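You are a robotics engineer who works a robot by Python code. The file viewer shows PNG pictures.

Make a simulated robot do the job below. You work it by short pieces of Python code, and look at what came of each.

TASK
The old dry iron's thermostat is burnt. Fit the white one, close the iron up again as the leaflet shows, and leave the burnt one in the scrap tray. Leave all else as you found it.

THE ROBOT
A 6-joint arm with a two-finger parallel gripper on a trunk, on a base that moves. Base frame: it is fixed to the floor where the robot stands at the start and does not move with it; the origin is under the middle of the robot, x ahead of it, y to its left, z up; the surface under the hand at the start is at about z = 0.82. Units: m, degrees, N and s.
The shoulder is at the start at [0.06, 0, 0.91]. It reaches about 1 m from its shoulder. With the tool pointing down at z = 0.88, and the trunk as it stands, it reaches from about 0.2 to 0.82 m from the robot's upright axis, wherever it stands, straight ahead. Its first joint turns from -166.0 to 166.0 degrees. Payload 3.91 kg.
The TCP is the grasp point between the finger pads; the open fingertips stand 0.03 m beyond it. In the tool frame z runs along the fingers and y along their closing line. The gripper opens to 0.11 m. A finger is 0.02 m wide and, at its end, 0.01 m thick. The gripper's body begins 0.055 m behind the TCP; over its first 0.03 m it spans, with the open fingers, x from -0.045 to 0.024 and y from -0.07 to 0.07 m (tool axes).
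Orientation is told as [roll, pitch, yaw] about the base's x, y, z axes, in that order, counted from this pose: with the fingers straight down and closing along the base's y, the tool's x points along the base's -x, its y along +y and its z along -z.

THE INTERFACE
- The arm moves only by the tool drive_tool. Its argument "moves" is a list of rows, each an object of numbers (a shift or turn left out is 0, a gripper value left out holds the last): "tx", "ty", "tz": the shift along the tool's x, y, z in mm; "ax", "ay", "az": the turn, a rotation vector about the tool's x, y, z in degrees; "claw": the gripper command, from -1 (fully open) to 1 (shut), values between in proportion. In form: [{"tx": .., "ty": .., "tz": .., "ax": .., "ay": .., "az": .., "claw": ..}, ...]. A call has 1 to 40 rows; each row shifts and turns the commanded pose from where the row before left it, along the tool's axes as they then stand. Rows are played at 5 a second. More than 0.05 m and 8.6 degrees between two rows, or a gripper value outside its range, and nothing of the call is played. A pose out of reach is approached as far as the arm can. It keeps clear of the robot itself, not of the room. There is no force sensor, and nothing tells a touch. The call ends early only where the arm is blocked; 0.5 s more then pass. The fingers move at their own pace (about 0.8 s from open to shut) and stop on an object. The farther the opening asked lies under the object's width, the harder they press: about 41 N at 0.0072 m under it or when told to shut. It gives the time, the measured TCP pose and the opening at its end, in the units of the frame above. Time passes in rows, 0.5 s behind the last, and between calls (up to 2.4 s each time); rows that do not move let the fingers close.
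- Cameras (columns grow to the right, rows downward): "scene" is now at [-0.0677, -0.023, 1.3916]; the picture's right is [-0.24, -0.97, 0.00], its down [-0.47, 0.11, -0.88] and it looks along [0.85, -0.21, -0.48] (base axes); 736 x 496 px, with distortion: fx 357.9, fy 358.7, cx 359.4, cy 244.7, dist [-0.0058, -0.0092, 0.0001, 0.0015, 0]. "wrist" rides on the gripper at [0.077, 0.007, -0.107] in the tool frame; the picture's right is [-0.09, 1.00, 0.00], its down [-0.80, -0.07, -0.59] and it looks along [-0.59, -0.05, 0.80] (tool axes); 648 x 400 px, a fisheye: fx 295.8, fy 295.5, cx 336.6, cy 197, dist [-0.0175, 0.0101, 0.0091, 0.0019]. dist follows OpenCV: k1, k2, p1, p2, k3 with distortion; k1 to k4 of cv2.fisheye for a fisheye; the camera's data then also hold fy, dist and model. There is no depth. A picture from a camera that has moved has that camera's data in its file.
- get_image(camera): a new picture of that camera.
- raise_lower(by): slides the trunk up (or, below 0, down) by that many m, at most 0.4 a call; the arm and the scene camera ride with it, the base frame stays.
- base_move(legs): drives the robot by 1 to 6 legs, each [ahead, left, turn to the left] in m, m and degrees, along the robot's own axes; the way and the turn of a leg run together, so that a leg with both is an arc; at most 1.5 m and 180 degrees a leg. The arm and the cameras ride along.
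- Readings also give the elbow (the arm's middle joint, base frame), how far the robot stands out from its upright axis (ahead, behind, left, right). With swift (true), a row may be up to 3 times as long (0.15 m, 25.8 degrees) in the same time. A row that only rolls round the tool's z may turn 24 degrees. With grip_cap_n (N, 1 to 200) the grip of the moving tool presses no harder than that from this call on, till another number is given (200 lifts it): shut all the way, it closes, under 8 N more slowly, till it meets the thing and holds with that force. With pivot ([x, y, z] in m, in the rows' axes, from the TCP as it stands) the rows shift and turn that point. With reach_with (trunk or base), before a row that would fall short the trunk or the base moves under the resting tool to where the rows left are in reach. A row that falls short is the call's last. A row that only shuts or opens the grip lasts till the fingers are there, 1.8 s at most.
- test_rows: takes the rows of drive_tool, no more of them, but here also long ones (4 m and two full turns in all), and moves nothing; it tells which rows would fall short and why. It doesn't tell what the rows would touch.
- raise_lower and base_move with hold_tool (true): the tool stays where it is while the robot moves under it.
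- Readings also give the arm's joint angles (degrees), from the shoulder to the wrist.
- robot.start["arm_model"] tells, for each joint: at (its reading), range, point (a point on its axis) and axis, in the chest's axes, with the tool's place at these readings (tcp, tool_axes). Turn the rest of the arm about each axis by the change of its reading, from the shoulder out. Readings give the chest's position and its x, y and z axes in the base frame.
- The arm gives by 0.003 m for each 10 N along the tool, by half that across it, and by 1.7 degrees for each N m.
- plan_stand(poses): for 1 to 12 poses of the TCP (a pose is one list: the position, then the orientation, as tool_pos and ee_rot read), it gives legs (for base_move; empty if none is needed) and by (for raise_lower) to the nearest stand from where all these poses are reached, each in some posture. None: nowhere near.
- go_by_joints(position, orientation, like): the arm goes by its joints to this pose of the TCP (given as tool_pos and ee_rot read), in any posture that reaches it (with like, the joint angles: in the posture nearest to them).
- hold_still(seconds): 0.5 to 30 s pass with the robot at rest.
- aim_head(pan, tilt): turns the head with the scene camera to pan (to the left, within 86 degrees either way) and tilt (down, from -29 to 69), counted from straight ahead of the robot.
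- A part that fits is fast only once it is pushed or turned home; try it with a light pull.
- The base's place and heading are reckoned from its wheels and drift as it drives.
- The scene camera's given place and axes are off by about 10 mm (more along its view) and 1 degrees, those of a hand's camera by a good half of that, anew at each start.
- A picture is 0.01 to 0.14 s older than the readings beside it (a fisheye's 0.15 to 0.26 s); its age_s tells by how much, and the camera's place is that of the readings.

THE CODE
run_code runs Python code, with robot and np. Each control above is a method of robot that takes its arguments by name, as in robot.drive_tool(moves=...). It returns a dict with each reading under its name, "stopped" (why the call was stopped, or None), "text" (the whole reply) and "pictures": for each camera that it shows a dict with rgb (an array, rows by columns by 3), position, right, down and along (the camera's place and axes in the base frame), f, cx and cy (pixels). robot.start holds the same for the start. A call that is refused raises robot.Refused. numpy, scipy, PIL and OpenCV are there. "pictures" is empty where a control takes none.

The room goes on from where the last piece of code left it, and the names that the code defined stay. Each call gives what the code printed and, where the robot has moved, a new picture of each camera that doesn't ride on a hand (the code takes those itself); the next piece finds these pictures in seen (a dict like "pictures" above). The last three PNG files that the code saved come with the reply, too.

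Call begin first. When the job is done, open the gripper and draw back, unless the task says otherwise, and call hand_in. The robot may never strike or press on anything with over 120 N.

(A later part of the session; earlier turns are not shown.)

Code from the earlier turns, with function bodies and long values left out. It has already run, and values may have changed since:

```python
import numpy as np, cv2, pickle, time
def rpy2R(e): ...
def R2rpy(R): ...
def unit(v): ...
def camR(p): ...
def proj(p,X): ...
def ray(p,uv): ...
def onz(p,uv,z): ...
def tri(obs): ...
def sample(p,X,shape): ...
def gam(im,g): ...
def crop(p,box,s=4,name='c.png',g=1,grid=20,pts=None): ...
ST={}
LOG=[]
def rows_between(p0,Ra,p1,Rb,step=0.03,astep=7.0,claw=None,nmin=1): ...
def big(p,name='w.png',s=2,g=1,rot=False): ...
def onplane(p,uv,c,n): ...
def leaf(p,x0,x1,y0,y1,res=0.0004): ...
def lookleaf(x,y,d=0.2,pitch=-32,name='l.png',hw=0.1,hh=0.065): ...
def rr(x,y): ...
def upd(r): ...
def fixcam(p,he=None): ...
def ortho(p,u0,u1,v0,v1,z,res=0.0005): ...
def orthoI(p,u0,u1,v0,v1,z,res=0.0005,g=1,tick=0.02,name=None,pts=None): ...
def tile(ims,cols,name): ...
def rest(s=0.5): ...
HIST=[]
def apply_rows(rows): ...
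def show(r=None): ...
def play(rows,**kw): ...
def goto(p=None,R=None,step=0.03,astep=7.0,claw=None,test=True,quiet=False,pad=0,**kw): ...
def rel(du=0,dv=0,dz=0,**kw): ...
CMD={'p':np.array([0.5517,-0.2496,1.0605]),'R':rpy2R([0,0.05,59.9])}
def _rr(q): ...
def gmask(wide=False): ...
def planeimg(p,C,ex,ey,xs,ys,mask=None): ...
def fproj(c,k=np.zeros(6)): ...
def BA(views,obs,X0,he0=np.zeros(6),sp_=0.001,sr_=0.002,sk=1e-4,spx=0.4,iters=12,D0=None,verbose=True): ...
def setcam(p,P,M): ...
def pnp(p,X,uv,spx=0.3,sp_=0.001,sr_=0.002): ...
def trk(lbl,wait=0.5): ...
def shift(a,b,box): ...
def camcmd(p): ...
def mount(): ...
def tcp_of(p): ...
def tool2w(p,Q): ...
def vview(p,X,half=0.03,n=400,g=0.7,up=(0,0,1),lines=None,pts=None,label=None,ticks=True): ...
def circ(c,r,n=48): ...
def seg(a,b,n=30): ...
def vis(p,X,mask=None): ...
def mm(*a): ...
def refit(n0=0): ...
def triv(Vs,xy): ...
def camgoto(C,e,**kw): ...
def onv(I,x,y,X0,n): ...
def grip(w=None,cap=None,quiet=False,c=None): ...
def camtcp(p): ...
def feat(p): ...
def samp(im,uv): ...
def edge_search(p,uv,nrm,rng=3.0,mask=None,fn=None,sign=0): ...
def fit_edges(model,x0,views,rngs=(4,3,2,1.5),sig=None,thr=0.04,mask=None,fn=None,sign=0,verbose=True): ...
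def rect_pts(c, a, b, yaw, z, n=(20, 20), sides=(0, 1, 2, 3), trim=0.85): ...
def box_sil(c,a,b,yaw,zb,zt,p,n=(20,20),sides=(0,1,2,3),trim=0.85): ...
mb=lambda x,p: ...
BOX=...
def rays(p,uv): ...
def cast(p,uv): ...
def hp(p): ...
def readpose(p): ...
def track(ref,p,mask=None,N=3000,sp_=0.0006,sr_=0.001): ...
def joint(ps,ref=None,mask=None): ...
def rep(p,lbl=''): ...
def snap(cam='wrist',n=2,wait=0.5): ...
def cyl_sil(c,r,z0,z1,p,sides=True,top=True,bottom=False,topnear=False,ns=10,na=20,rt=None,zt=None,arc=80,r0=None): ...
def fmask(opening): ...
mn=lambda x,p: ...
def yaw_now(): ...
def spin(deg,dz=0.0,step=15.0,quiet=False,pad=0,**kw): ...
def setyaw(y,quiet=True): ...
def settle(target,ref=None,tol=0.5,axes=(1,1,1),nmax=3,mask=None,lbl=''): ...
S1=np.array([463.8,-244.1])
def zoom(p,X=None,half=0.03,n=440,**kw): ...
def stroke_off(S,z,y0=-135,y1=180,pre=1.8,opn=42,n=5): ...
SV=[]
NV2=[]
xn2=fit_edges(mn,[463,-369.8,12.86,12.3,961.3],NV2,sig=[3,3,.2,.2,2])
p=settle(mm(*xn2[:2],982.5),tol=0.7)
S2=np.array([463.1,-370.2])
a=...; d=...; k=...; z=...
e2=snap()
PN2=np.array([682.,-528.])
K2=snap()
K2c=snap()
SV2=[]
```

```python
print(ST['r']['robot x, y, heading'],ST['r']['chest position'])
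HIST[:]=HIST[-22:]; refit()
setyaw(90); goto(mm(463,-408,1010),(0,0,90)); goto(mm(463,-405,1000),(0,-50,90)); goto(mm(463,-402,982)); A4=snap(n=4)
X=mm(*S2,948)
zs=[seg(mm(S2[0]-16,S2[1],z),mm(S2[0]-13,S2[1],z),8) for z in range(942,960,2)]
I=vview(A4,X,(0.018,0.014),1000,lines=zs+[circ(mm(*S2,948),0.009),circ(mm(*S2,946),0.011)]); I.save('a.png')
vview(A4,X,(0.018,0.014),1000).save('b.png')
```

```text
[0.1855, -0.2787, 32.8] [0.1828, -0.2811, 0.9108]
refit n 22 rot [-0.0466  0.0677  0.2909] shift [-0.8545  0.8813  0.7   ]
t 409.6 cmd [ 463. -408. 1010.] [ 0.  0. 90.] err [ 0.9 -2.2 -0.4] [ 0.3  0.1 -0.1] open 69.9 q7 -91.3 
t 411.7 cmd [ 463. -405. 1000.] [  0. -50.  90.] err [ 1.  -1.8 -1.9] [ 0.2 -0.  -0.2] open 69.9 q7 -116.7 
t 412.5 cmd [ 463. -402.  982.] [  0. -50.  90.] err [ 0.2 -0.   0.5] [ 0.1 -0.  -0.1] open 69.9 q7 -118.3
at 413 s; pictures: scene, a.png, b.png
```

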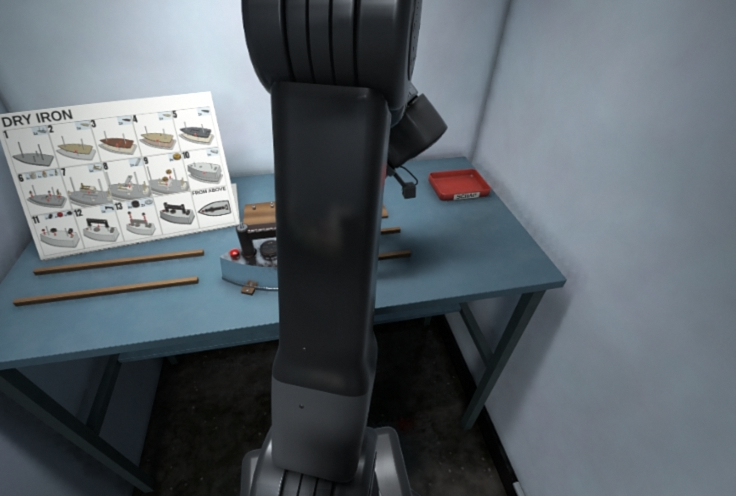

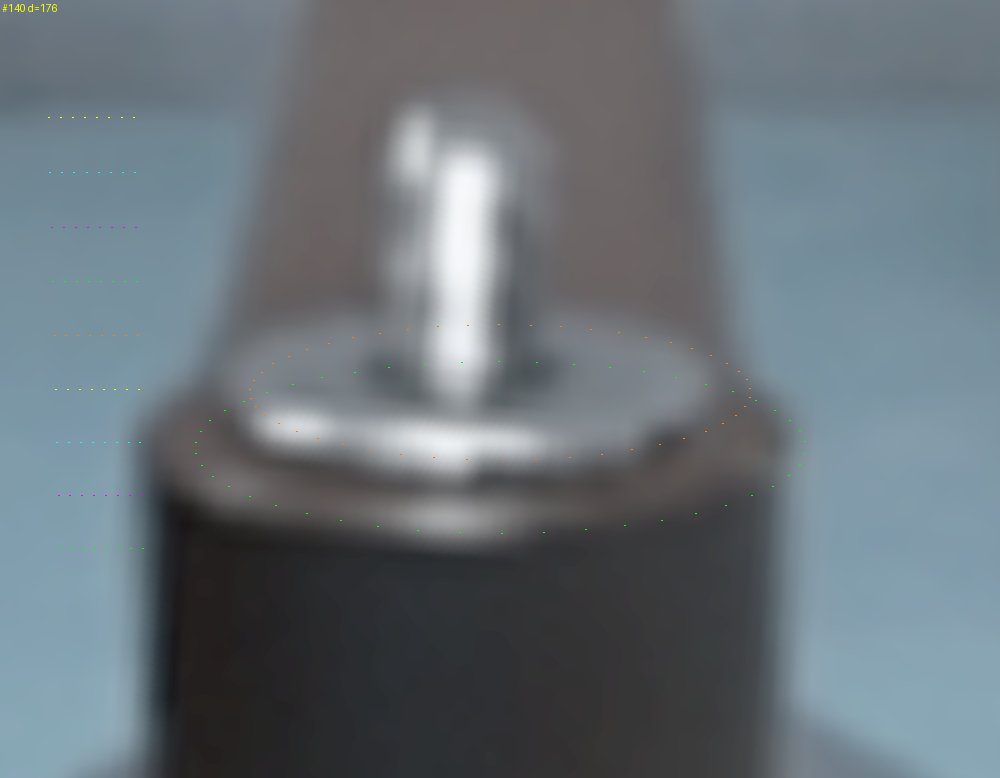

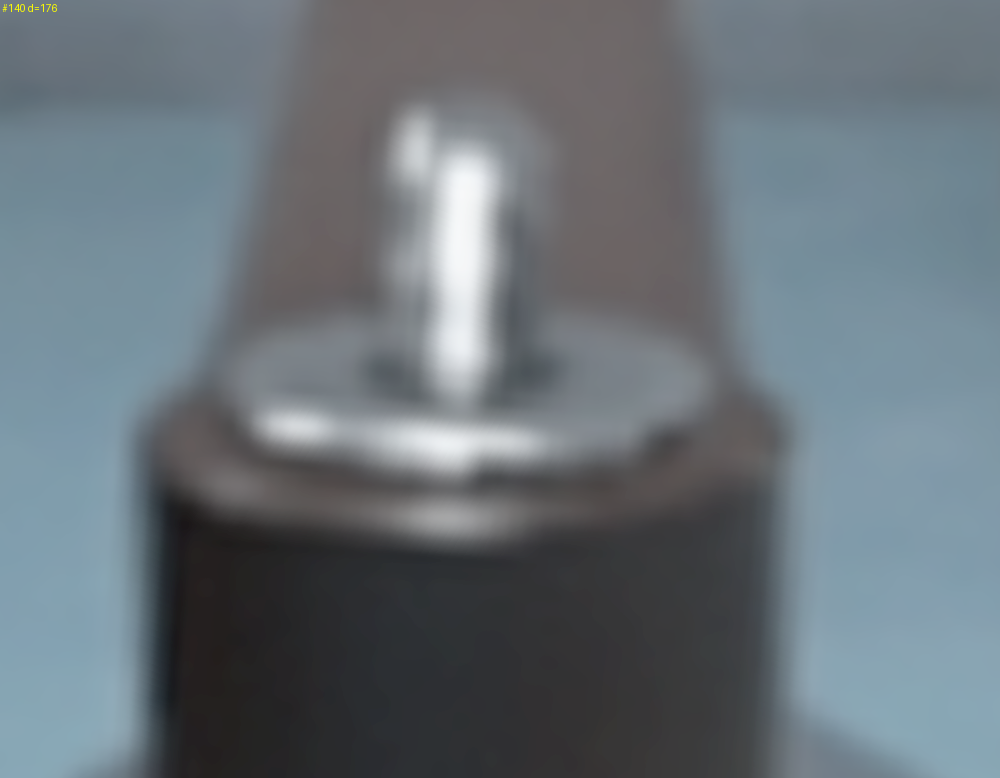

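```python
goto(mm(463,-405,1000)); goto(mm(463,-400,1015),(0,0,90)); grip(21.0); goto(mm(462.3,-369.8,1000))
goto(mm(462.3,-369.8,990),step=0.005); R1=snap(); R1['mask']=fmask(R1['open'])
def mcirc(z,r,arc=(0,360),n=36):
    def m(x,p):
        o=p['position']*1000; a0=np.arctan2(o[1]-x[1],o[0]-x[0]); a=a0+np.radians(np.linspace(arc[0],arc[1],n,endpoint=False))
        rr=x[2] if len(x)>2 else r; zz=x[3] if len(x)>3 else z
        return np.c_[x[0]+rr*np.cos(a),x[1]+rr*np.sin(a),0*a+zz]/1000,np.c_[-np.sin(a),np.cos(a),0*a]
    return m
for q in SV+SV2: q['mask']=fmask(q['open'])
mw=mcirc(948.3,9,(70,290))
print(fit_edges(mw,[462.3,-369.8,9,948.3],SV2,rngs=(2.5,1.5,1.5),sig=[2,2,.3,2]))
print(fit_edges(mw,[463.8,-244.3,9,948.3],SV,rngs=(2.5,1.5,1.5),sig=[2,2,.3,2]))
mw=mcirc(948.3,9)
xw=fit_edges(mw,[462.3,-369.8,9],[R1],rngs=(3,2,1.5),sig=[2,2,.3]); rep(R1)
tile([vview(R1,mm(*S2,950),0.018,600,lines=[mw(xw,R1)[0]])],1,'a.png')
```

```text
t 413.7 cmd [ 463. -405. 1000.] [  0. -50.  90.] err [ 1.8 -0.4  1.7] [ 0.1 -0.  -0.2] open 69.9 q7 -116.4 
t 415.6 cmd [ 463. -400. 1015.] [-0. -0. 90.] err [-0.4 -0.7 -0.7] [-0.  -0.3 -0. ] open 69.9 q7 -90.0 
t 416.8 cmd [ 463. -400. 1015.] [-0. -0. 90.] err [ 1.6 -1.5  0.9] [-0.  -0.2 -0. ] open 20.9 q7 -89.9 
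t 417.7 cmd [ 462.3 -369.8 1000. ] [-0. -0. 90.] err [ 0.   0.3 -1. ] [-0.1 -0.2  0. ] open 20.9 q7 -85.5 
t 418.5 cmd [ 462.3 -369.8  990. ] [-0. -0. 90.] err [ 0.5 -0.4 -0.2] [-0.  -0.2 -0. ] open 20.9 q7 -85.6 
fit [ 462.26 -370.62    8.99  948.39] sd [0.06 0.07 0.07 0.23] n/med [(36, 0.22), (35, 0.33), (20, 0.28)]
[ 462.2579 -370.6175    8.9895  948.3881]
fit [ 464.03 -243.67    9.48  949.85] sd [0.07 0.07 0.1  0.26] n/med [(30, 0.38), (27, 0.85), (28, 1.03), (27, 0.43)]
[ 464.0286 -243.6722    9.4752  949.8469]
fit [ 463.48 -370.36    8.85] sd [0.08 0.11 0.06] n/med [(35, 0.16)]
 cmd [ 462.3 -369.8  990. ] true [ 462.31 -370.67  990.12] d [ 0.01 -0.87  0.12] rot [-0.19 -0.07 90.03] vs read [0. 0. 0.] sd [0. 0. 0.] open 20.9
at 419 s; pictures: scene, a.png
```

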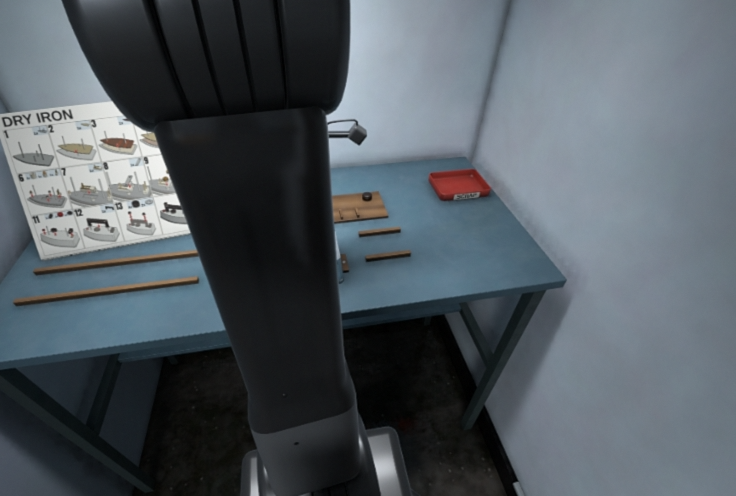

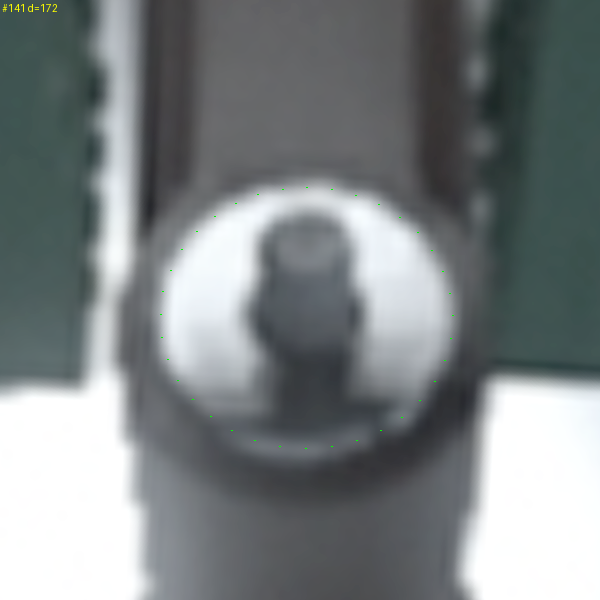

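```python
W2c=xw[:2].copy()
def step_to(target,ref,gain=1.0,mask=None,lbl=''):
    T=tcp_of(LOG[-1])[0]; goto(CMD['p']+(target-T)*gain,quiet=True,step=0.004); p=snap(n=1); track(ref,p,mask); rep(p,lbl); return p
p=step_to(mm(*W2c,983),R1); p=settle(mm(*W2c,982),R1,tol=0.35,axes=(1,.5,0))
PS=[p]
for i in range(4):
    T=tcp_of(p)[0]; e=(mm(*W2c,0)-T)*1000
    rel(du=e[0]*0.5,dv=e[1]*0.5,dz=-1.5,quiet=True); p=snap(n=1); track(R1,p); rep(p); PS.append(p)
    if (T[2]-tcp_of(p)[0][2])*1000<0.3 and i>0: break
tile([zoom(q,half=0.018,n=600) for q in (PS[0],PS[-1])],2,'a.png')
```

```text
cmd [ 463.5 -369.5  982.9] true [ 464.19 -370.72  982.28] d [ 0.73 -1.23 -0.6 ] rot [-0.2  -0.08 90.04] vs read [ 2.  -0.3 -0. ] sd [0.06 0.07 0.04] open 20.9
 cmd [ 462.4 -369.2  982.9] true [ 463.73 -370.42  982.96] d [ 1.36 -1.21  0.08] rot [-0.21 -0.07 90.03] vs read [2.2 0.  0.5] sd [0.06 0.07 0.04] open 20.9
 cmd [ 462.2 -369.2  981.4] true [ 463.36 -370.28  981.52] d [ 1.12 -1.09  0.14] rot [-0.2  -0.08 90.04] vs read [ 0.9 -0.1  0.6] sd [0.06 0.07 0.04] open 20.9
 cmd [ 462.3 -369.2  979.9] true [ 463.91 -370.28  980.04] d [ 1.61 -1.05  0.16] rot [-0.21 -0.08 90.03] vs read [0.9 0.2 0.6] sd [0.06 0.07 0.04] open 20.9
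 cmd [ 462.1 -369.3  978.4] true [ 464.02 -370.59  978.69] d [ 1.94 -1.32  0.31] rot [-0.2  -0.09 90.05] vs read [ 0.6 -0.1  0.3] sd [0.06 0.08 0.04] open 20.9
 cmd [ 461.8 -369.2  976.9] true [ 463.54 -370.82  978.46] d [ 1.73 -1.66  1.58] rot [-0.26 -0.14 90.01] vs read [ 1.3 -0.6  1. ] sd [0.07 0.08 0.04] open 20.8
at 427 s; pictures: scene, a.png
```

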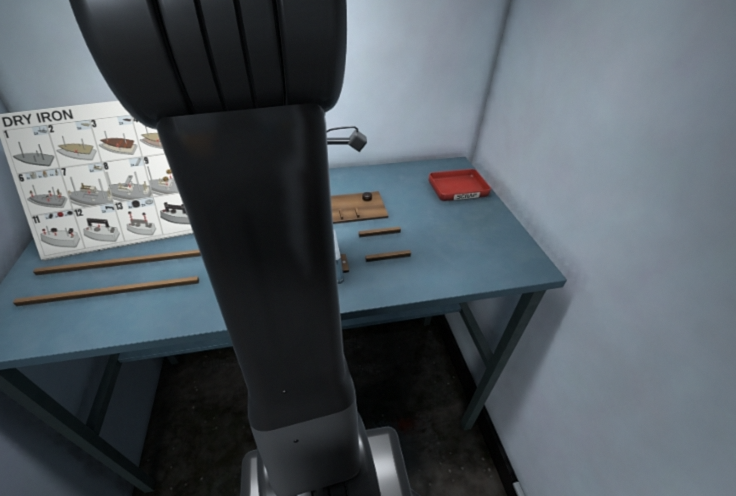

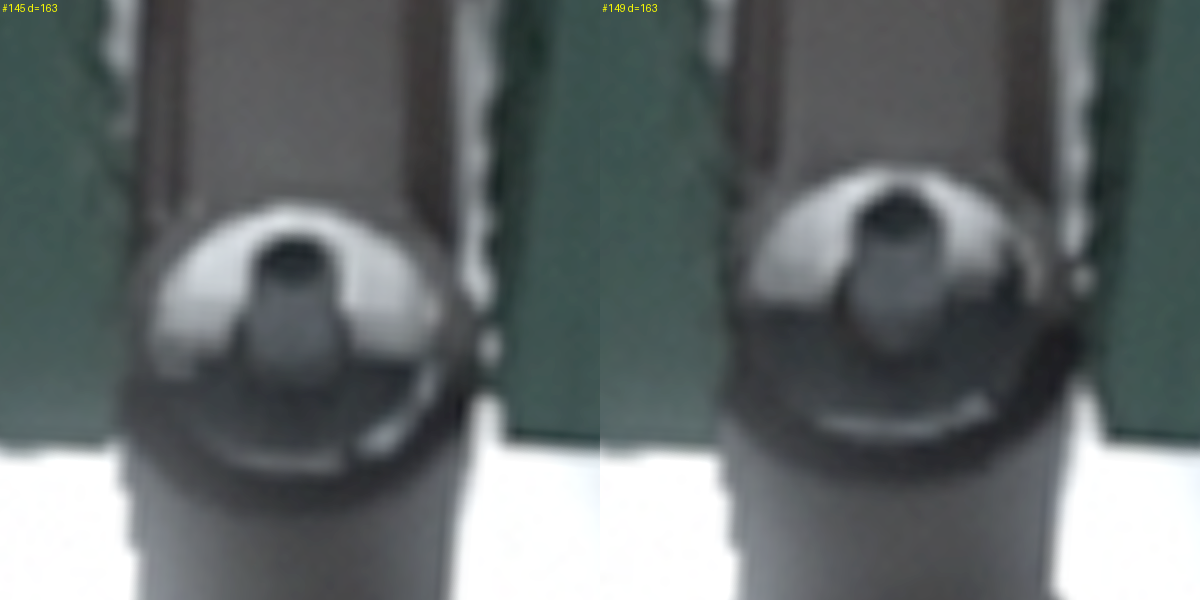

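```python
rel(dz=0.6,quiet=True); grip(14.5); a=snap(); track(R1,a); rep(a)
rel(dz=4,step=0.002); b=snap(); track(R1,b); rep(b)
tile([zoom(q,half=0.018,n=600) for q in (a,b)],2,'a.png')
```

```text
t 427.5 cmd [ 461.8 -369.2  977.5] [-0. -0. 90.] err [-0.1 -1.6  0.1] [-0.  -0.3 -0. ] open 16.4 q7 -85.6 
 cmd [ 461.8 -369.2  977.5] true [ 462.95 -370.61  978.5 ] d [ 1.14 -1.46  1.02] rot [-0.24 -0.08 90.02] vs read [1.  0.1 0.8] sd [0.07 0.07 0.04] open 16.5
t 428.9 cmd [ 461.8 -369.2  981.5] [-0. -0. 90.] err [ 0.5  0.9 -1.8] [-0.  -0.3 -0. ] open 16.4 q7 -85.6 
 cmd [ 461.8 -369.2  981.5] true [ 463.53 -370.41  980.73] d [ 1.72 -1.25 -0.75] rot [-0.24 -0.09 90.01] vs read [ 0.8 -0.6  1.1] sd [0.06 0.06 0.04] open 16.4
at 429 s; pictures: scene, a.png
```

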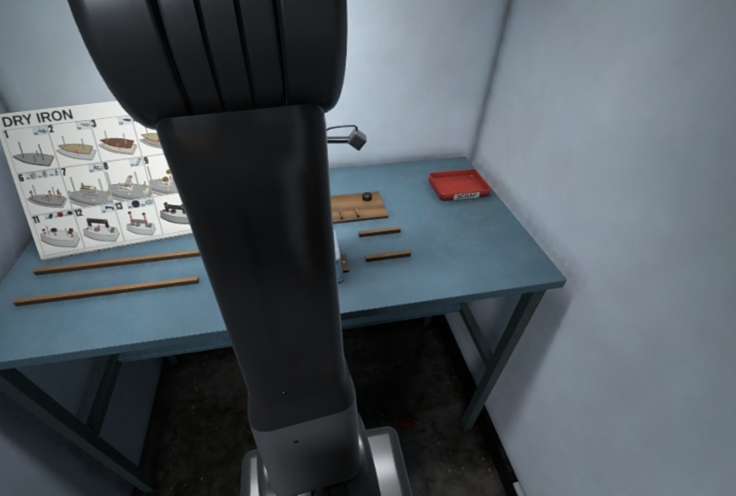

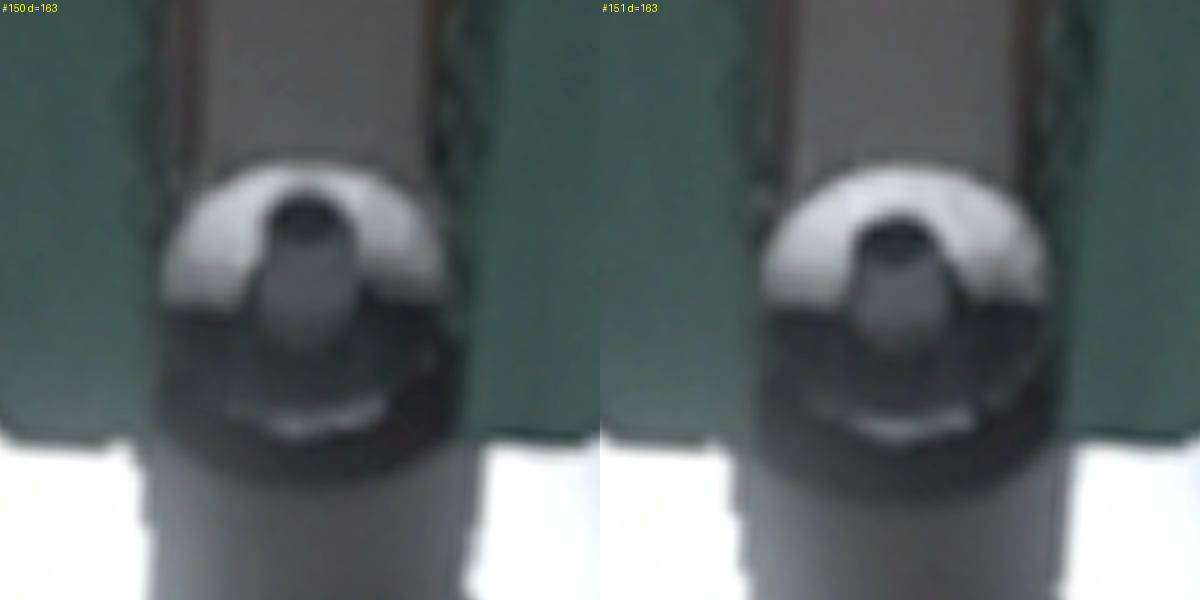

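```python
def vmove(xy,z1,ref,dz=2.5,gain=0.6,mask=None,stop=None,quiet=False,maxc=1.0):
    """move vertically to command height z1 (mm) in steps, steering the true TCP to xy; stop if it lags more than stop mm"""
    ps=[]; p=LOG[-1]; z0=CMD['p'][2]*1000; n=max(1,int(np.ceil(abs(z1-z0)/dz-1e-6)))
    for i in range(n):
        T=tcp_of(p)[0]*1000; e=np.clip((np.array(xy)-T[:2])*gain,-maxc,maxc)
        rel(du=e[0],dv=e[1],dz=(z1-z0)/n,quiet=True); p=snap(n=1); track(ref,p,mask); ps.append(p)
        T2=tcp_of(p)[0]*1000
        if not quiet: print('cmd z %.1f'%(CMD['p'][2]*1000),'true',np.round(T2,2),'d',np.round(T2-CMD['p']*1000,1),'rot',np.round(R2rpy(tcp_of(p)[1]),1),'open %.1f'%(p['open']*1000))
        if stop and abs(T2[2]-CMD['p'][2]*1000)>stop: print('lag: stop'); break
    return ps
ps=vmove((463.1,-370.5),992,R1)
rel(dz=20,step=0.01); c=snap()
tile([zoom(q,half=0.018,n=440) for q in (ps[1],ps[-1],c)],3,'a.png')
```

```text
cmd z 983.6 true [ 463.17 -370.21  983.38] d [ 1.6 -1.  -0.2] rot [-0.2 -0.1 90. ] open 16.4
cmd z 985.7 true [ 463.29 -371.16  985.78] d [ 1.8 -1.8  0.1] rot [-0.2 -0.1 90. ] open 16.4
cmd z 987.8 true [ 462.65 -370.91  987.64] d [ 1.2 -1.9 -0.1] rot [-0.3 -0.1 90. ] open 16.4
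cmd z 989.9 true [ 462.21 -370.73  989.31] d [ 0.5 -2.  -0.6] rot [-0.3 -0.1 90. ] open 16.4
cmd z 992.0 true [ 462.4  -370.44  991.48] d [ 0.2 -1.8 -0.5] rot [-0.3 -0.1 90. ] open 16.4
t 435.3 cmd [ 462.2 -368.6 1012. ] [-0. -0. 90.] err [ 0.   0.8 -1.6] [-0.  -0.3 -0. ] open 16.4 q7 -85.3
at 436 s; pictures: scene, a.png
```

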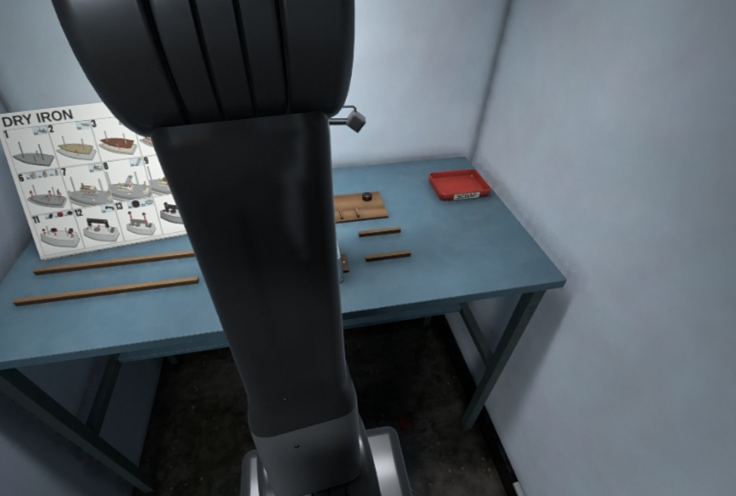

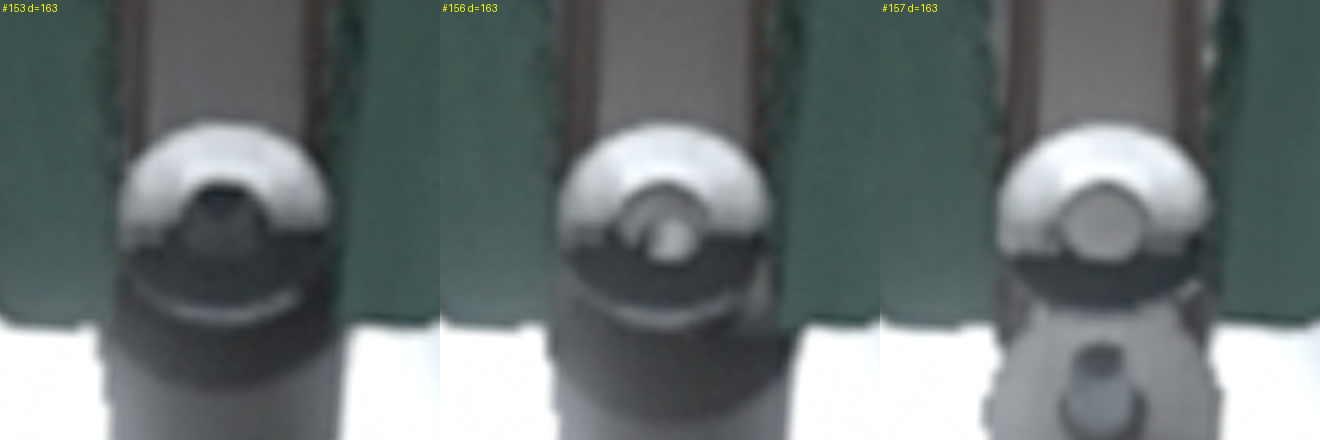

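```python
PW2=np.array([686.,-465.])
goto(mm(*PW2,1012)); goto(mm(*PW2,872)); goto(mm(*PW2,861),step=0.005); goto(mm(*PW2,858.5),step=0.002); goto(mm(*PW2,857),step=0.002)
a=snap(); grip(28); b=snap(); rel(dz=20,step=0.01); c=snap()
tile([zoom(q,half=0.025,n=440) for q in (a,b,c)],3,'a.png')
goto(mm(*PW2,1012)); grip(21.5); goto(mm(*S1,1012)); setyaw(-90); goto(mm(463.3,-244,990),(0,0,-90),step=0.008)
R1=snap(); R1['mask']=fmask(R1['open'])
xw=fit_edges(mw,[463.3,-244,9],[R1],rngs=(4,3,2,1.5),sig=[2,2,.3]); rep(R1)
tile([vview(R1,mm(*S1,950),0.018,600,lines=[mw(xw,R1)[0]])],1,'b.png')
```

```text
t 438.1 cmd [ 686. -465. 1012.] [-0. -0. 90.] err [-1.4 -1.6 -1.5] [ 0.1 -0.2 -0. ] open 16.4 q7 -95.9 
t 439.6 cmd [ 686. -465.  872.] [-0. -0. 90.] err [ 0.3  1.4 -0.4] [ 0.1 -0.2 -0. ] open 16.4 q7 -95.6 
t 441.3 cmd [ 686. -465.  861.] [-0. -0. 90.] err [0.6 1.  2. ] [-0.  -0.2 -0. ] open 16.4 q7 -95.6 
t 442.0 cmd [ 686.  -465.   858.5] [-0. -0. 90.] err [-0.2 -0.2 -1. ] [ 0.1 -0.2 -0. ] open 16.4 q7 -95.8 
t 442.3 cmd [ 686. -465.  857.] [-0. -0. 90.] err [-0.3 -0.3  0.5] [-0.  -0.3 -0. ] open 16.4 q7 -95.8 
t 443.6 cmd [ 686. -465.  857.] [-0. -0. 90.] err [ 2.  -0.7  1.2] [-0.  -0.1 -0. ] open 28.4 q7 -95.8 
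t 444.9 cmd [ 686. -465.  877.] [-0. -0. 90.] err [ 1.6 -2.5  0.4] [ 0.1 -0.2 -0. ] open 28.3 q7 -95.9 
t 446.9 cmd [ 686. -465. 1012.] [-0. -0. 90.] err [-0.1 -1.7  1.9] [-0.  -0.1 -0. ] open 28.3 q7 -95.8 
t 447.7 cmd [ 686. -465. 1012.] [-0. -0. 90.] err [-0.2 -1.9  2.2] [ 0.1 -0.1 -0. ] open 21.1 q7 -95.9 
t 451.0 cmd [ 463.8 -244.1 1012. ] [-0. -0. 90.] err [ 1.4 -1.9  2. ] [-0.  -0.1 -0. ] open 21.1 q7 -68.7 
t 454.4 cmd [ 463.3 -244.   990. ] [  0.   0. -90.] err [ 0.3 -0.8 -1.5] [-0.2 -0.3 -0.1] open 21.1 q7 111.8 
fit [ 464.81 -244.48    9.  ] sd [0.09 0.09 0.06] n/med [(34, 0.19)]
 cmd [ 463.3 -244.   990. ] true [ 464.51 -244.92  989.1 ] d [ 1.21 -0.92 -0.9 ] rot [  0.28  -0.21 -90.09] vs read [0. 0. 0.] sd [0. 0. 0.] open 21.1
at 455 s; pictures: scene, a.png, b.png
```

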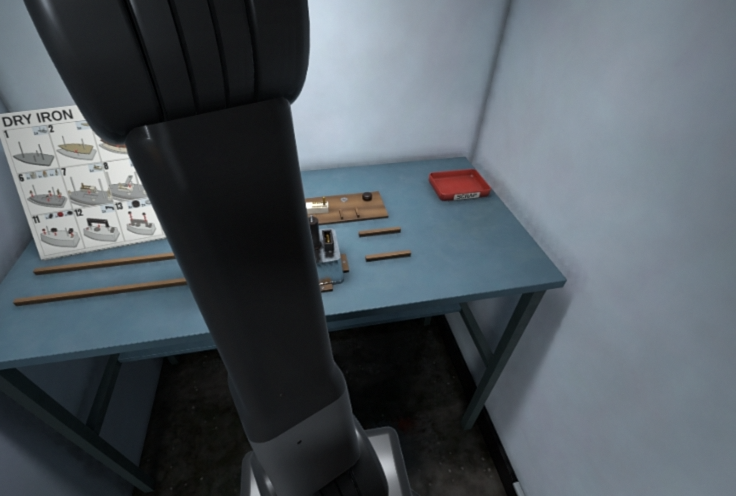

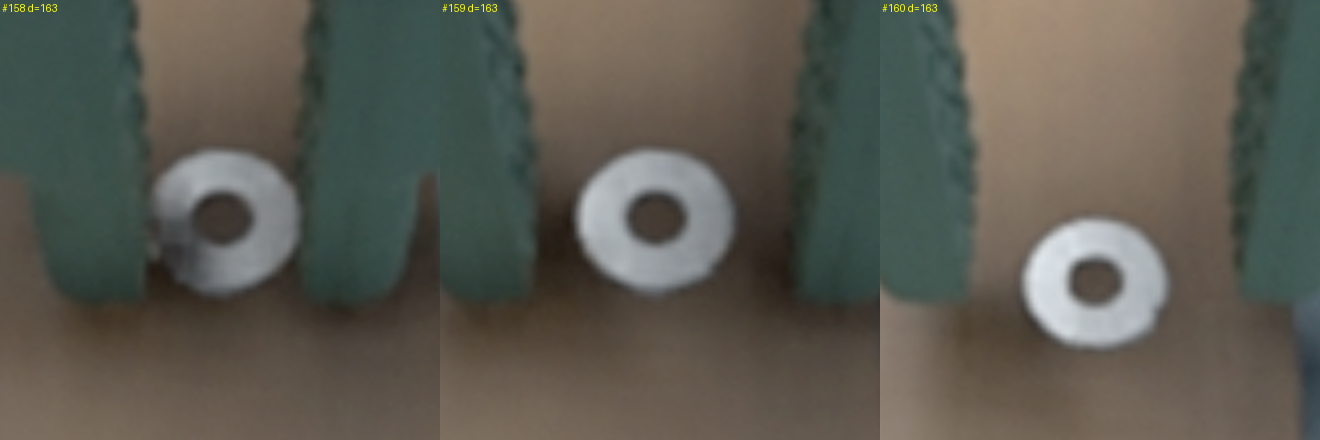

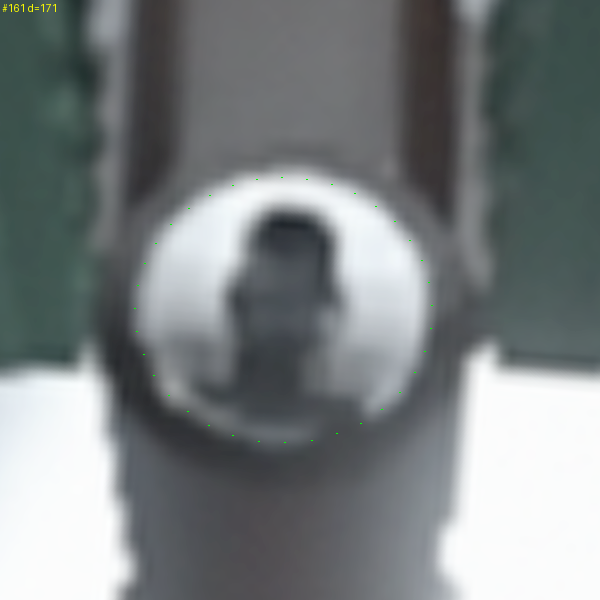

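```python
W1c=xw[:2]+[0.3,0]
p=step_to(mm(*W1c,983),R1); p=settle(mm(*W1c,982),R1,tol=0.35,axes=(1,.5,0))
ps=vmove(W1c,976.5,R1,dz=1.5,gain=0.5,stop=1.2)
tile([zoom(q,half=0.018,n=600) for q in (p,ps[-1])],2,'a.png')
```

```text
cmd [ 463.9 -243.6  983.9] true [ 466.13 -244.31  982.09] d [ 2.23 -0.75 -1.81] rot [  0.28  -0.14 -90.05] vs read [ 0.5 -0.4 -0.7] sd [0.09 0.1  0.03] open 21.1
 cmd [ 463.6 -243.3  983.9] true [ 465.57 -244.9   981.89] d [ 2.   -1.58 -2.01] rot [  0.27  -0.16 -90.04] vs read [-0.2 -0.1 -0.1] sd [0.09 0.1  0.03] open 21.1
cmd z 982.4 true [ 465.21 -244.29  980.46] d [ 1.9 -1.2 -2. ] rot [  0.3  -0.2 -90.1] open 21.1
lag: stop
at 461 s; pictures: scene, a.png
```

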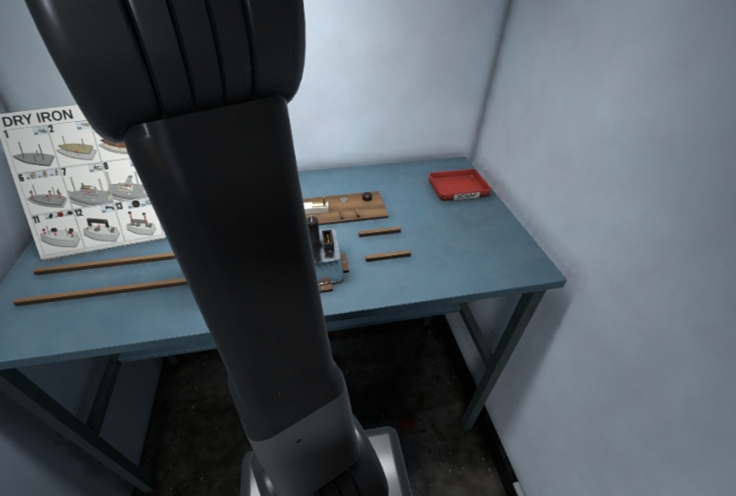

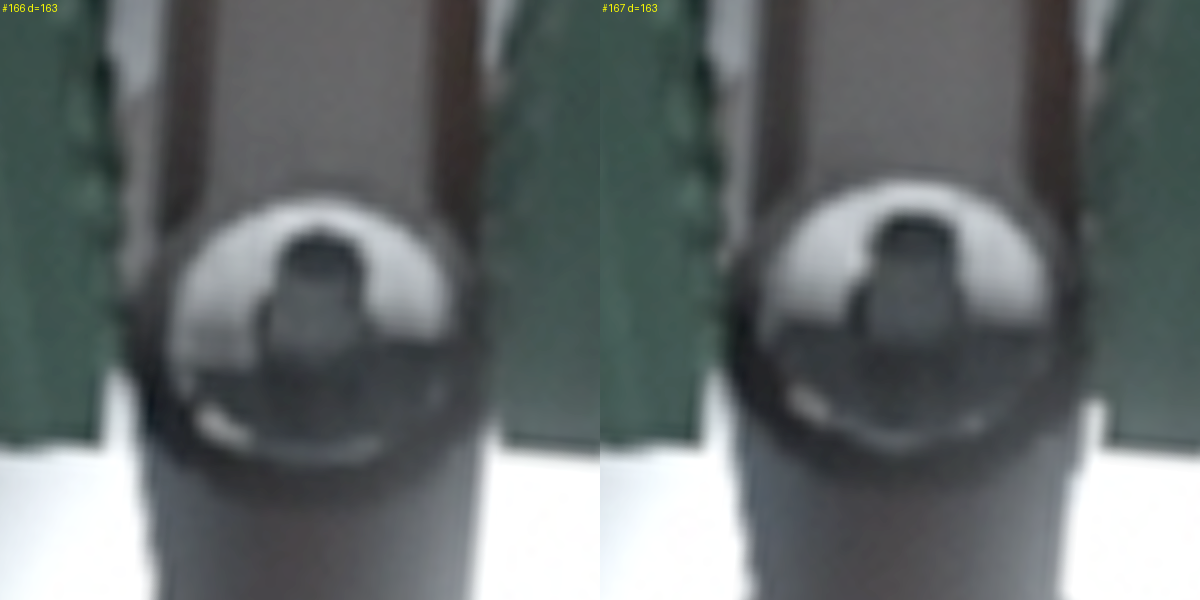

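```python
def vmove(xy,z1,ref,dz=2.5,gain=0.6,mask=None,stop=None,quiet=False,maxc=1.0):
    """move vertically until the TRUE height is z1 (mm), steering the true TCP to xy; stop if the lag grows by more than stop mm"""
    ps=[]; p=LOG[-1]; T=tcp_of(p)[0]*1000; z0=T[2]; n=max(1,int(np.ceil(abs(z1-z0)/dz-1e-6))); lag0=T[2]-CMD['p'][2]*1000; sg=np.sign(z1-z0)
    for i in range(n):
        T=tcp_of(p)[0]*1000; e=np.clip((np.array(xy)-T[:2])*gain,-maxc,maxc)
        rel(du=e[0],dv=e[1],dz=(z1-z0)/n,quiet=True); p=snap(n=1); track(ref,p,mask); ps.append(p)
        T2=tcp_of(p)[0]*1000; lag=-sg*(T2[2]-CMD['p'][2]*1000-lag0)
        if not quiet: print('cmd z %.1f'%(CMD['p'][2]*1000),'true',np.round(T2,2),'d',np.round(T2-CMD['p']*1000,1),'lag %.1f'%lag,'rot',np.round(R2rpy(tcp_of(p)[1]),1),'open %.1f'%(p['open']*1000))
        if stop and lag>stop: print('lag: stop'); break
    return ps
ps=vmove(W1c,976.3,R1,dz=1.4,gain=0.5,stop=0.9)
tile([zoom(q,half=0.018,n=600) for q in (ps[0],ps[-1])],2,'a.png')
```

```text
cmd z 981.0 true [ 465.6  -244.9   978.94] d [ 2.3 -1.7 -2.1] lag -0.1 rot [  0.3  -0.2 -90.1] open 21.1
cmd z 979.7 true [ 465.27 -244.53  977.69] d [ 2.2 -1.5 -2. ] lag 0.0 rot [  0.2  -0.2 -90. ] open 21.1
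cmd z 978.3 true [ 464.78 -244.79  977.69] d [ 1.8 -1.8 -0.6] lag 1.4 rot [  0.2  -0.1 -90.1] open 21.1
lag: stop
at 464 s; pictures: scene, a.png
```

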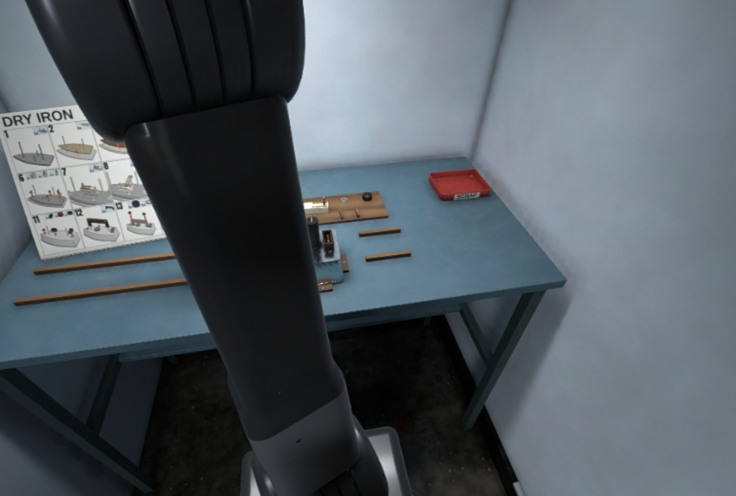

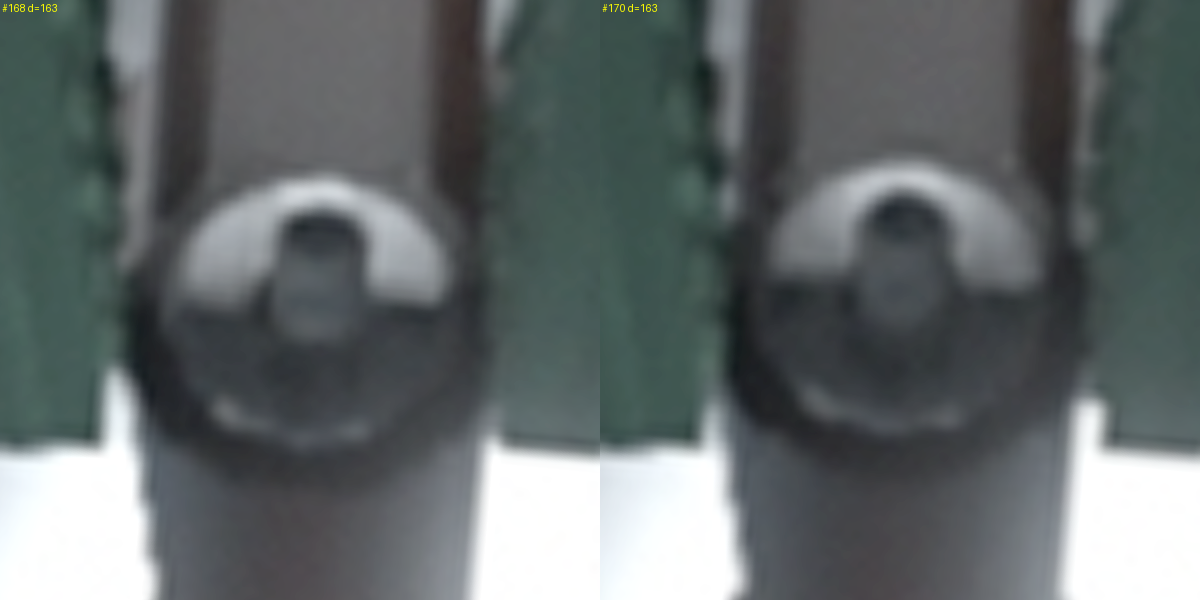

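```python
rel(dz=0.5,quiet=True); grip(14.5); a=snap(); track(R1,a); rep(a)
if 15.8<ST['open']*1000<17.5:
    ps=vmove(tcp_of(a)[0][:2]*1000,992,R1,dz=2.5)
    rel(dz=20,step=0.01); c=snap()
    tile([zoom(q,half=0.018,n=440) for q in (a,ps[-1],c)],3,'a.png')
```

```text
t 464.9 cmd [ 463.  -243.   978.8] [  0.   0. -90.] err [ 1.1 -1.2 -0.5] [-0.2 -0.2 -0.1] open 17.4 q7 111.7 
 cmd [ 463.  -243.   978.8] true [ 464.68 -244.95  977.65] d [ 1.71 -1.99 -1.11] rot [  0.15  -0.17 -90.07] vs read [ 0.2 -0.7 -0.4] sd [0.11 0.12 0.04] open 17.4
cmd z 981.2 true [ 464.26 -244.28  979.25] d [ 1.3 -1.3 -1.9] lag 0.8 rot [  0.2  -0.2 -90.1] open 16.0
cmd z 983.5 true [ 464.63 -244.94  983.  ] d [ 1.4 -1.6 -0.6] lag -0.6 rot [  0.2  -0.2 -90.1] open 16.0
cmd z 985.9 true [ 464.64 -244.24  984.98] d [ 1.4 -0.9 -1. ] lag -0.2 rot [  0.2  -0.2 -90.1] open 16.0
cmd z 988.3 true [ 463.89 -245.61  986.56] d [ 0.6 -1.8 -1.8] lag 0.7 rot [  0.3  -0.2 -90.1] open 16.0
cmd z 990.7 true [ 464.51 -245.29  989.17] d [ 0.8 -1.9 -1.6] lag 0.4 rot [  0.2  -0.2 -90.1] open 16.0
cmd z 993.1 true [ 465.06 -244.76  991.73] d [ 1.2 -1.6 -1.4] lag 0.3 rot [  0.2  -0.2 -90.1] open 16.0
t 472.4 cmd [ 463.8 -243.2 1013.1] [  0.   0. -90.] err [ 0.8  1.6 -1.2] [-0.2 -0.2  0. ] open 16.0 q7 112.0
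at 473 s; pictures: scene, a.png
```

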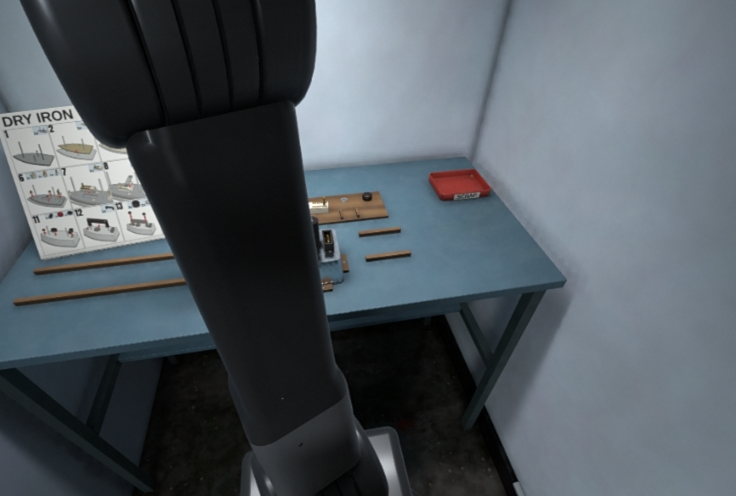

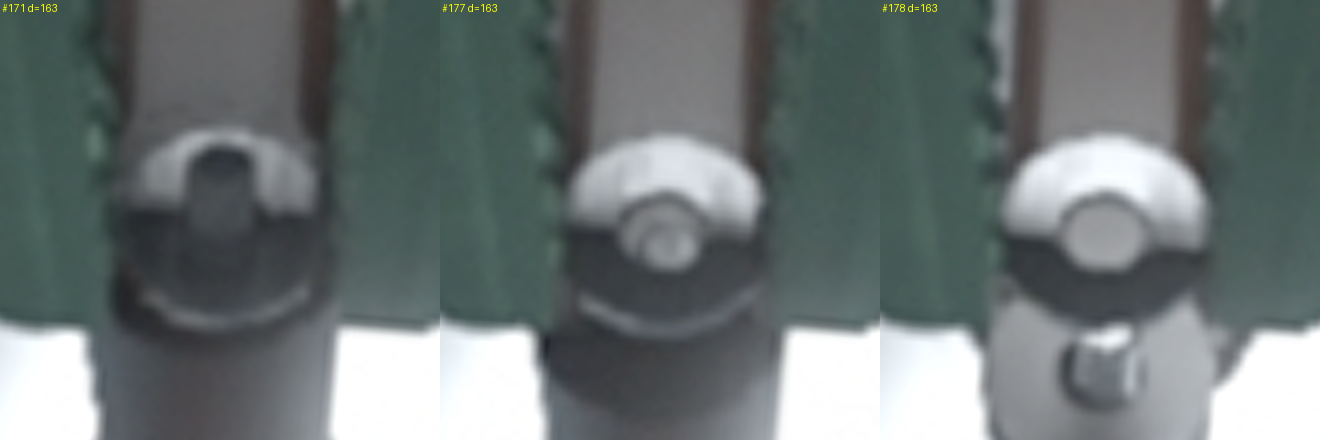

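```python
PW1=np.array([688.,-330.])
goto(mm(520,-300,1013)); setyaw(90); c=snap()
goto(mm(*PW1,1012),(0,0,90)); goto(mm(*PW1,872)); goto(mm(*PW1,861),step=0.005); goto(mm(*PW1,858.5),step=0.002); goto(mm(*PW1,857),step=0.002)
a=snap(); grip(28); b=snap(); rel(dz=20,step=0.01); c=snap()
tile([zoom(q,half=0.025,n=440) for q in (a,b,c)],3,'a.png')
goto(mm(*PW1,1012)); grip(70)
goto(mm(463.5,-307,1012)); H1=snap(); setyaw(0); goto(mm(463.5,-307,1000),(0,0,0)); H2=snap()
tile([orthoI(q,0.44,0.49,-0.39,-0.225,0.9468,res=0.00015,tick=0.005,g=0.7) for q in (H1,H2)],1,'b.png')
```

```text
t 474.0 cmd [ 520. -300. 1013.] [  0.   0. -90.] err [-1.7 -0.8 -1.3] [-0.1 -0.2  0. ] open 16.0 q7 102.4 
t 478.4 cmd [ 688. -330. 1012.] [ 0.  0. 90.] err [ 2.6 -1.3 -0.6] [-0.1  0.1 -0.3] open 16.0 q7 -83.4 
t 479.8 cmd [ 688. -330.  872.] [ 0.  0. 90.] err [ 2.6 -1.6 -1.7] [-0.1  0.  -0.3] open 16.0 q7 -83.2 
t 480.7 cmd [ 688. -330.  861.] [ 0.  0. 90.] err [ 0.9 -0.3 -1.9] [-0.1  0.  -0.3] open 16.0 q7 -83.1 
t 481.5 cmd [ 688.  -330.   858.5] [ 0.  0. 90.] err [ 2.2  0.3 -0.2] [-0.1  0.  -0.3] open 16.0 q7 -83.2 
t 481.9 cmd [ 688. -330.  857.] [ 0.  0. 90.] err [2.2 0.4 1. ] [-0.1  0.1 -0.4] open 16.0 q7 -83.2 
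t 483.2 cmd [ 688. -330.  857.] [ 0.  0. 90.] err [2.2 0.8 1. ] [-0.1  0.  -0. ] open 28.1 q7 -83.7 
t 484.6 cmd [ 688. -330.  877.] [ 0.  0. 90.] err [ 1.8  0.2 -0.4] [-0.1  0.  -0. ] open 28.3 q7 -83.6 
t 486.5 cmd [ 688. -330. 1012.] [ 0.  0. 90.] err [ 1.3 -1.6 -1.9] [-0.1  0.1 -0. ] open 28.3 q7 -83.8 
t 487.5 cmd [ 688. -330. 1012.] [ 0.  0. 90.] err [ 1.2 -1.2 -2.2] [-0.3 -0.3  0.1] open 70.0 q7 -83.7 
t 489.6 cmd [ 463.5 -307.  1012. ] [ 0.  0. 90.] err [-0.5  0.2  0.5] [-0.2 -0.4  0.1] open 70.0 q7 -76.6 
t 492.1 cmd [ 463.5 -307.  1000. ] [-0.  0.  0.] err [ 1.  -0.3  0.4] [-0.1 -0.2 -0.1] open 70.0 q7 13.3
at 493 s; pictures: scene, a.png, b.png
```

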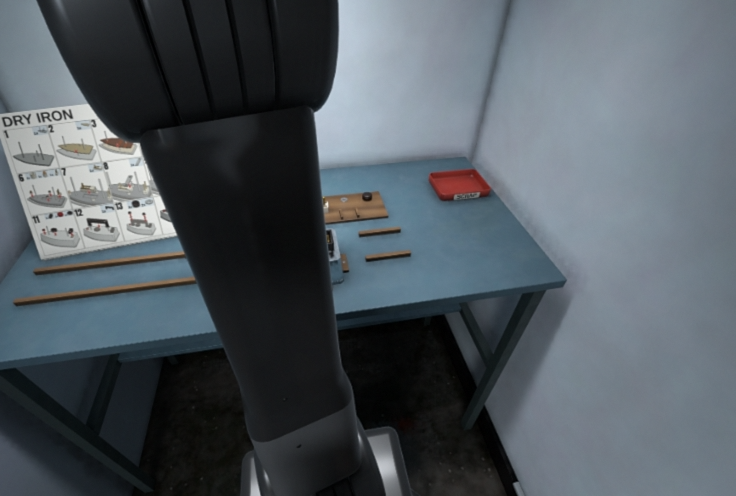

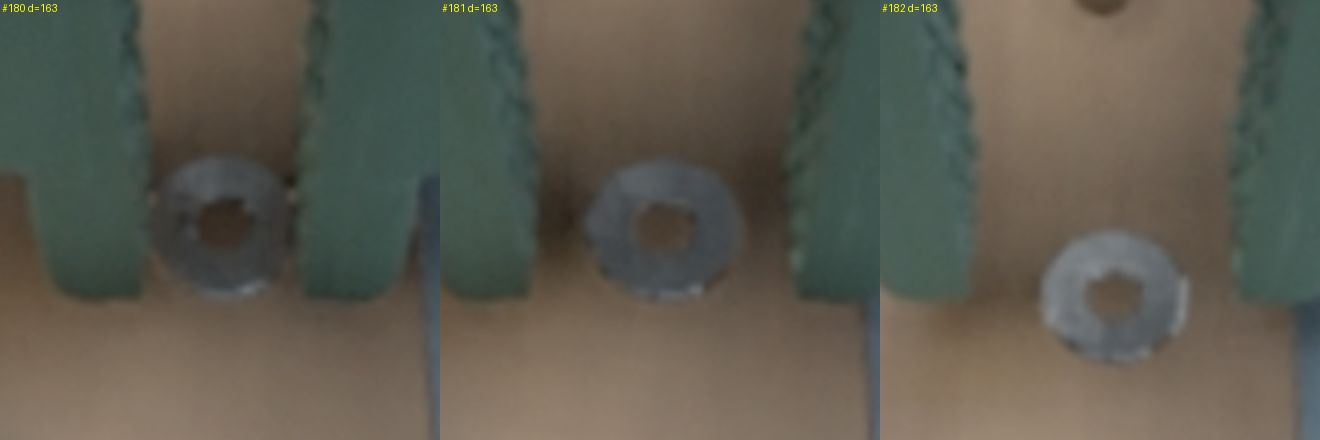

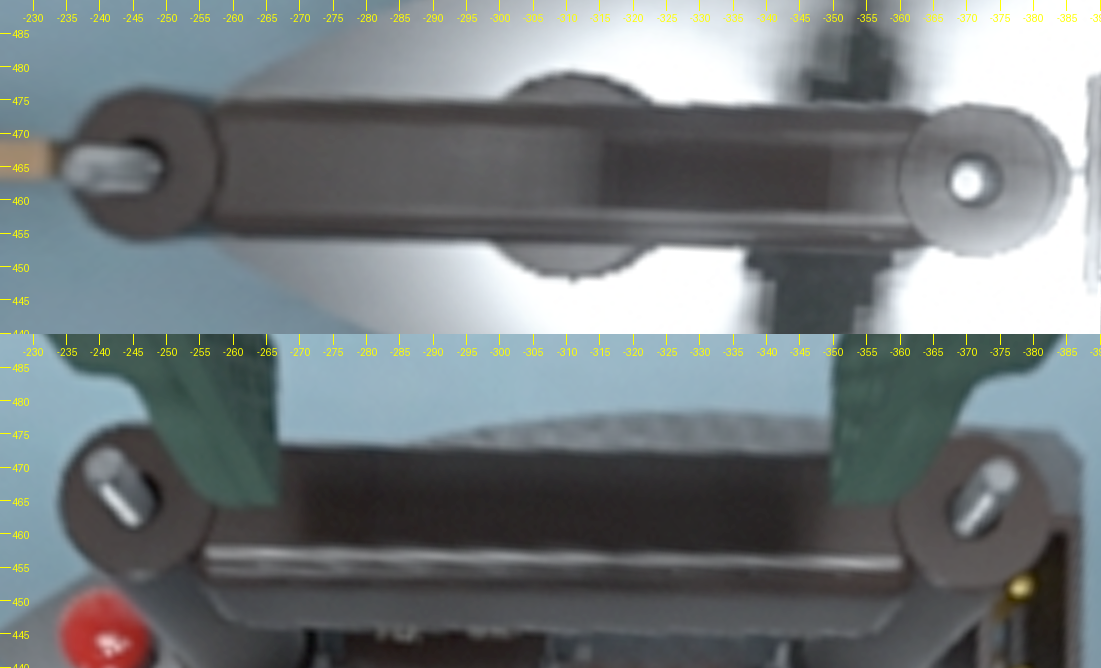

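```python
mp2=lambda z,r: (lambda x,p: mcirc(z,r,(80,280))(x,p))
for q in (H1,H2):
    q['mask']=fmask(q['open'])
    a=fit_edges(mcirc(946.8,11.3,(0,360)),[465.2,-246],[q],rngs=(3,2,1.5)); b=fit_edges(mcirc(946.8,11.3,(0,360)),[463.2,-371],[q],rngs=(3,2,1.5))
    print((a+b)/2,np.degrees(np.arctan2(*(a-b)[::-1])),np.linalg.norm(a-b))
HY=89.2
grip(42); setyaw(HY); goto(mm(464,-308,985),(0,0,HY)); R1=snap(); R1['mask']=fmask(R1['open'])
a=fit_edges(mcirc(946.8,11.3,(0,360)),[465.2,-245.5],[R1],rngs=(3,2,1.5)); b=fit_edges(mcirc(946.8,11.3,(0,360)),[463.2,-370.6],[R1],rngs=(3,2,1.5))
print((a+b)/2,np.degrees(np.arctan2(*(a-b)[::-1])),np.linalg.norm(a-b)); rep(R1)
orthoI(R1,0.44,0.49,-0.39,-0.225,0.9468,res=0.00015,tick=0.005,g=0.7,name='b.png',pts=np.vstack([circ(mm(*a,0),0.0113),circ(mm(*b,0),0.0113)]))
```

```text
fit [ 465.32 -245.99] sd [0.14 0.14] n/med [(30, 0.22)]
fit [ 462.72 -371.73] sd [0.11 0.12] n/med [(29, 0.56)]
[ 464.0204 -308.8603] 88.81551313000077 125.7578342553397
fit [ 465.07 -244.89] sd [0.16 0.12] n/med [(18, 0.13)]
fit [ 463.31 -371.35] sd [0.14 0.13] n/med [(21, 0.21)]
[ 464.1891 -308.118 ] 89.20576452311906 126.4676914017783
t 493.4 cmd [ 463.5 -307.  1000. ] [-0.  0.  0.] err [ 1.6 -0.1  0.2] [-0.1 -0.2 -0.1] open 42.1 q7 13.3 
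t 495.7 cmd [ 464. -308.  985.] [ 0.   0.  89.2] err [ 0.5 -1.6  0.2] [ 0.1 -0.  -0.1] open 42.1 q7 -76.3 
fit [ 463.51 -245.3 ] sd [0.49 0.31] n/med [(6, 0.51)]
fit [ 463.42 -370.9 ] sd [0.1  0.11] n/med [(26, 0.45)]
[ 463.4667 -308.0997] 89.95937189455465 125.59522015407296
 cmd [ 464. -308.  985.] true [ 464.28 -309.84  985.  ] d [ 0.28 -1.84  0.  ] rot [-0.07 -0.11 89.1 ] vs read [0. 0. 0.] sd [0. 0. 0.] open 42.1
at 496 s; pictures: scene, b.png
```

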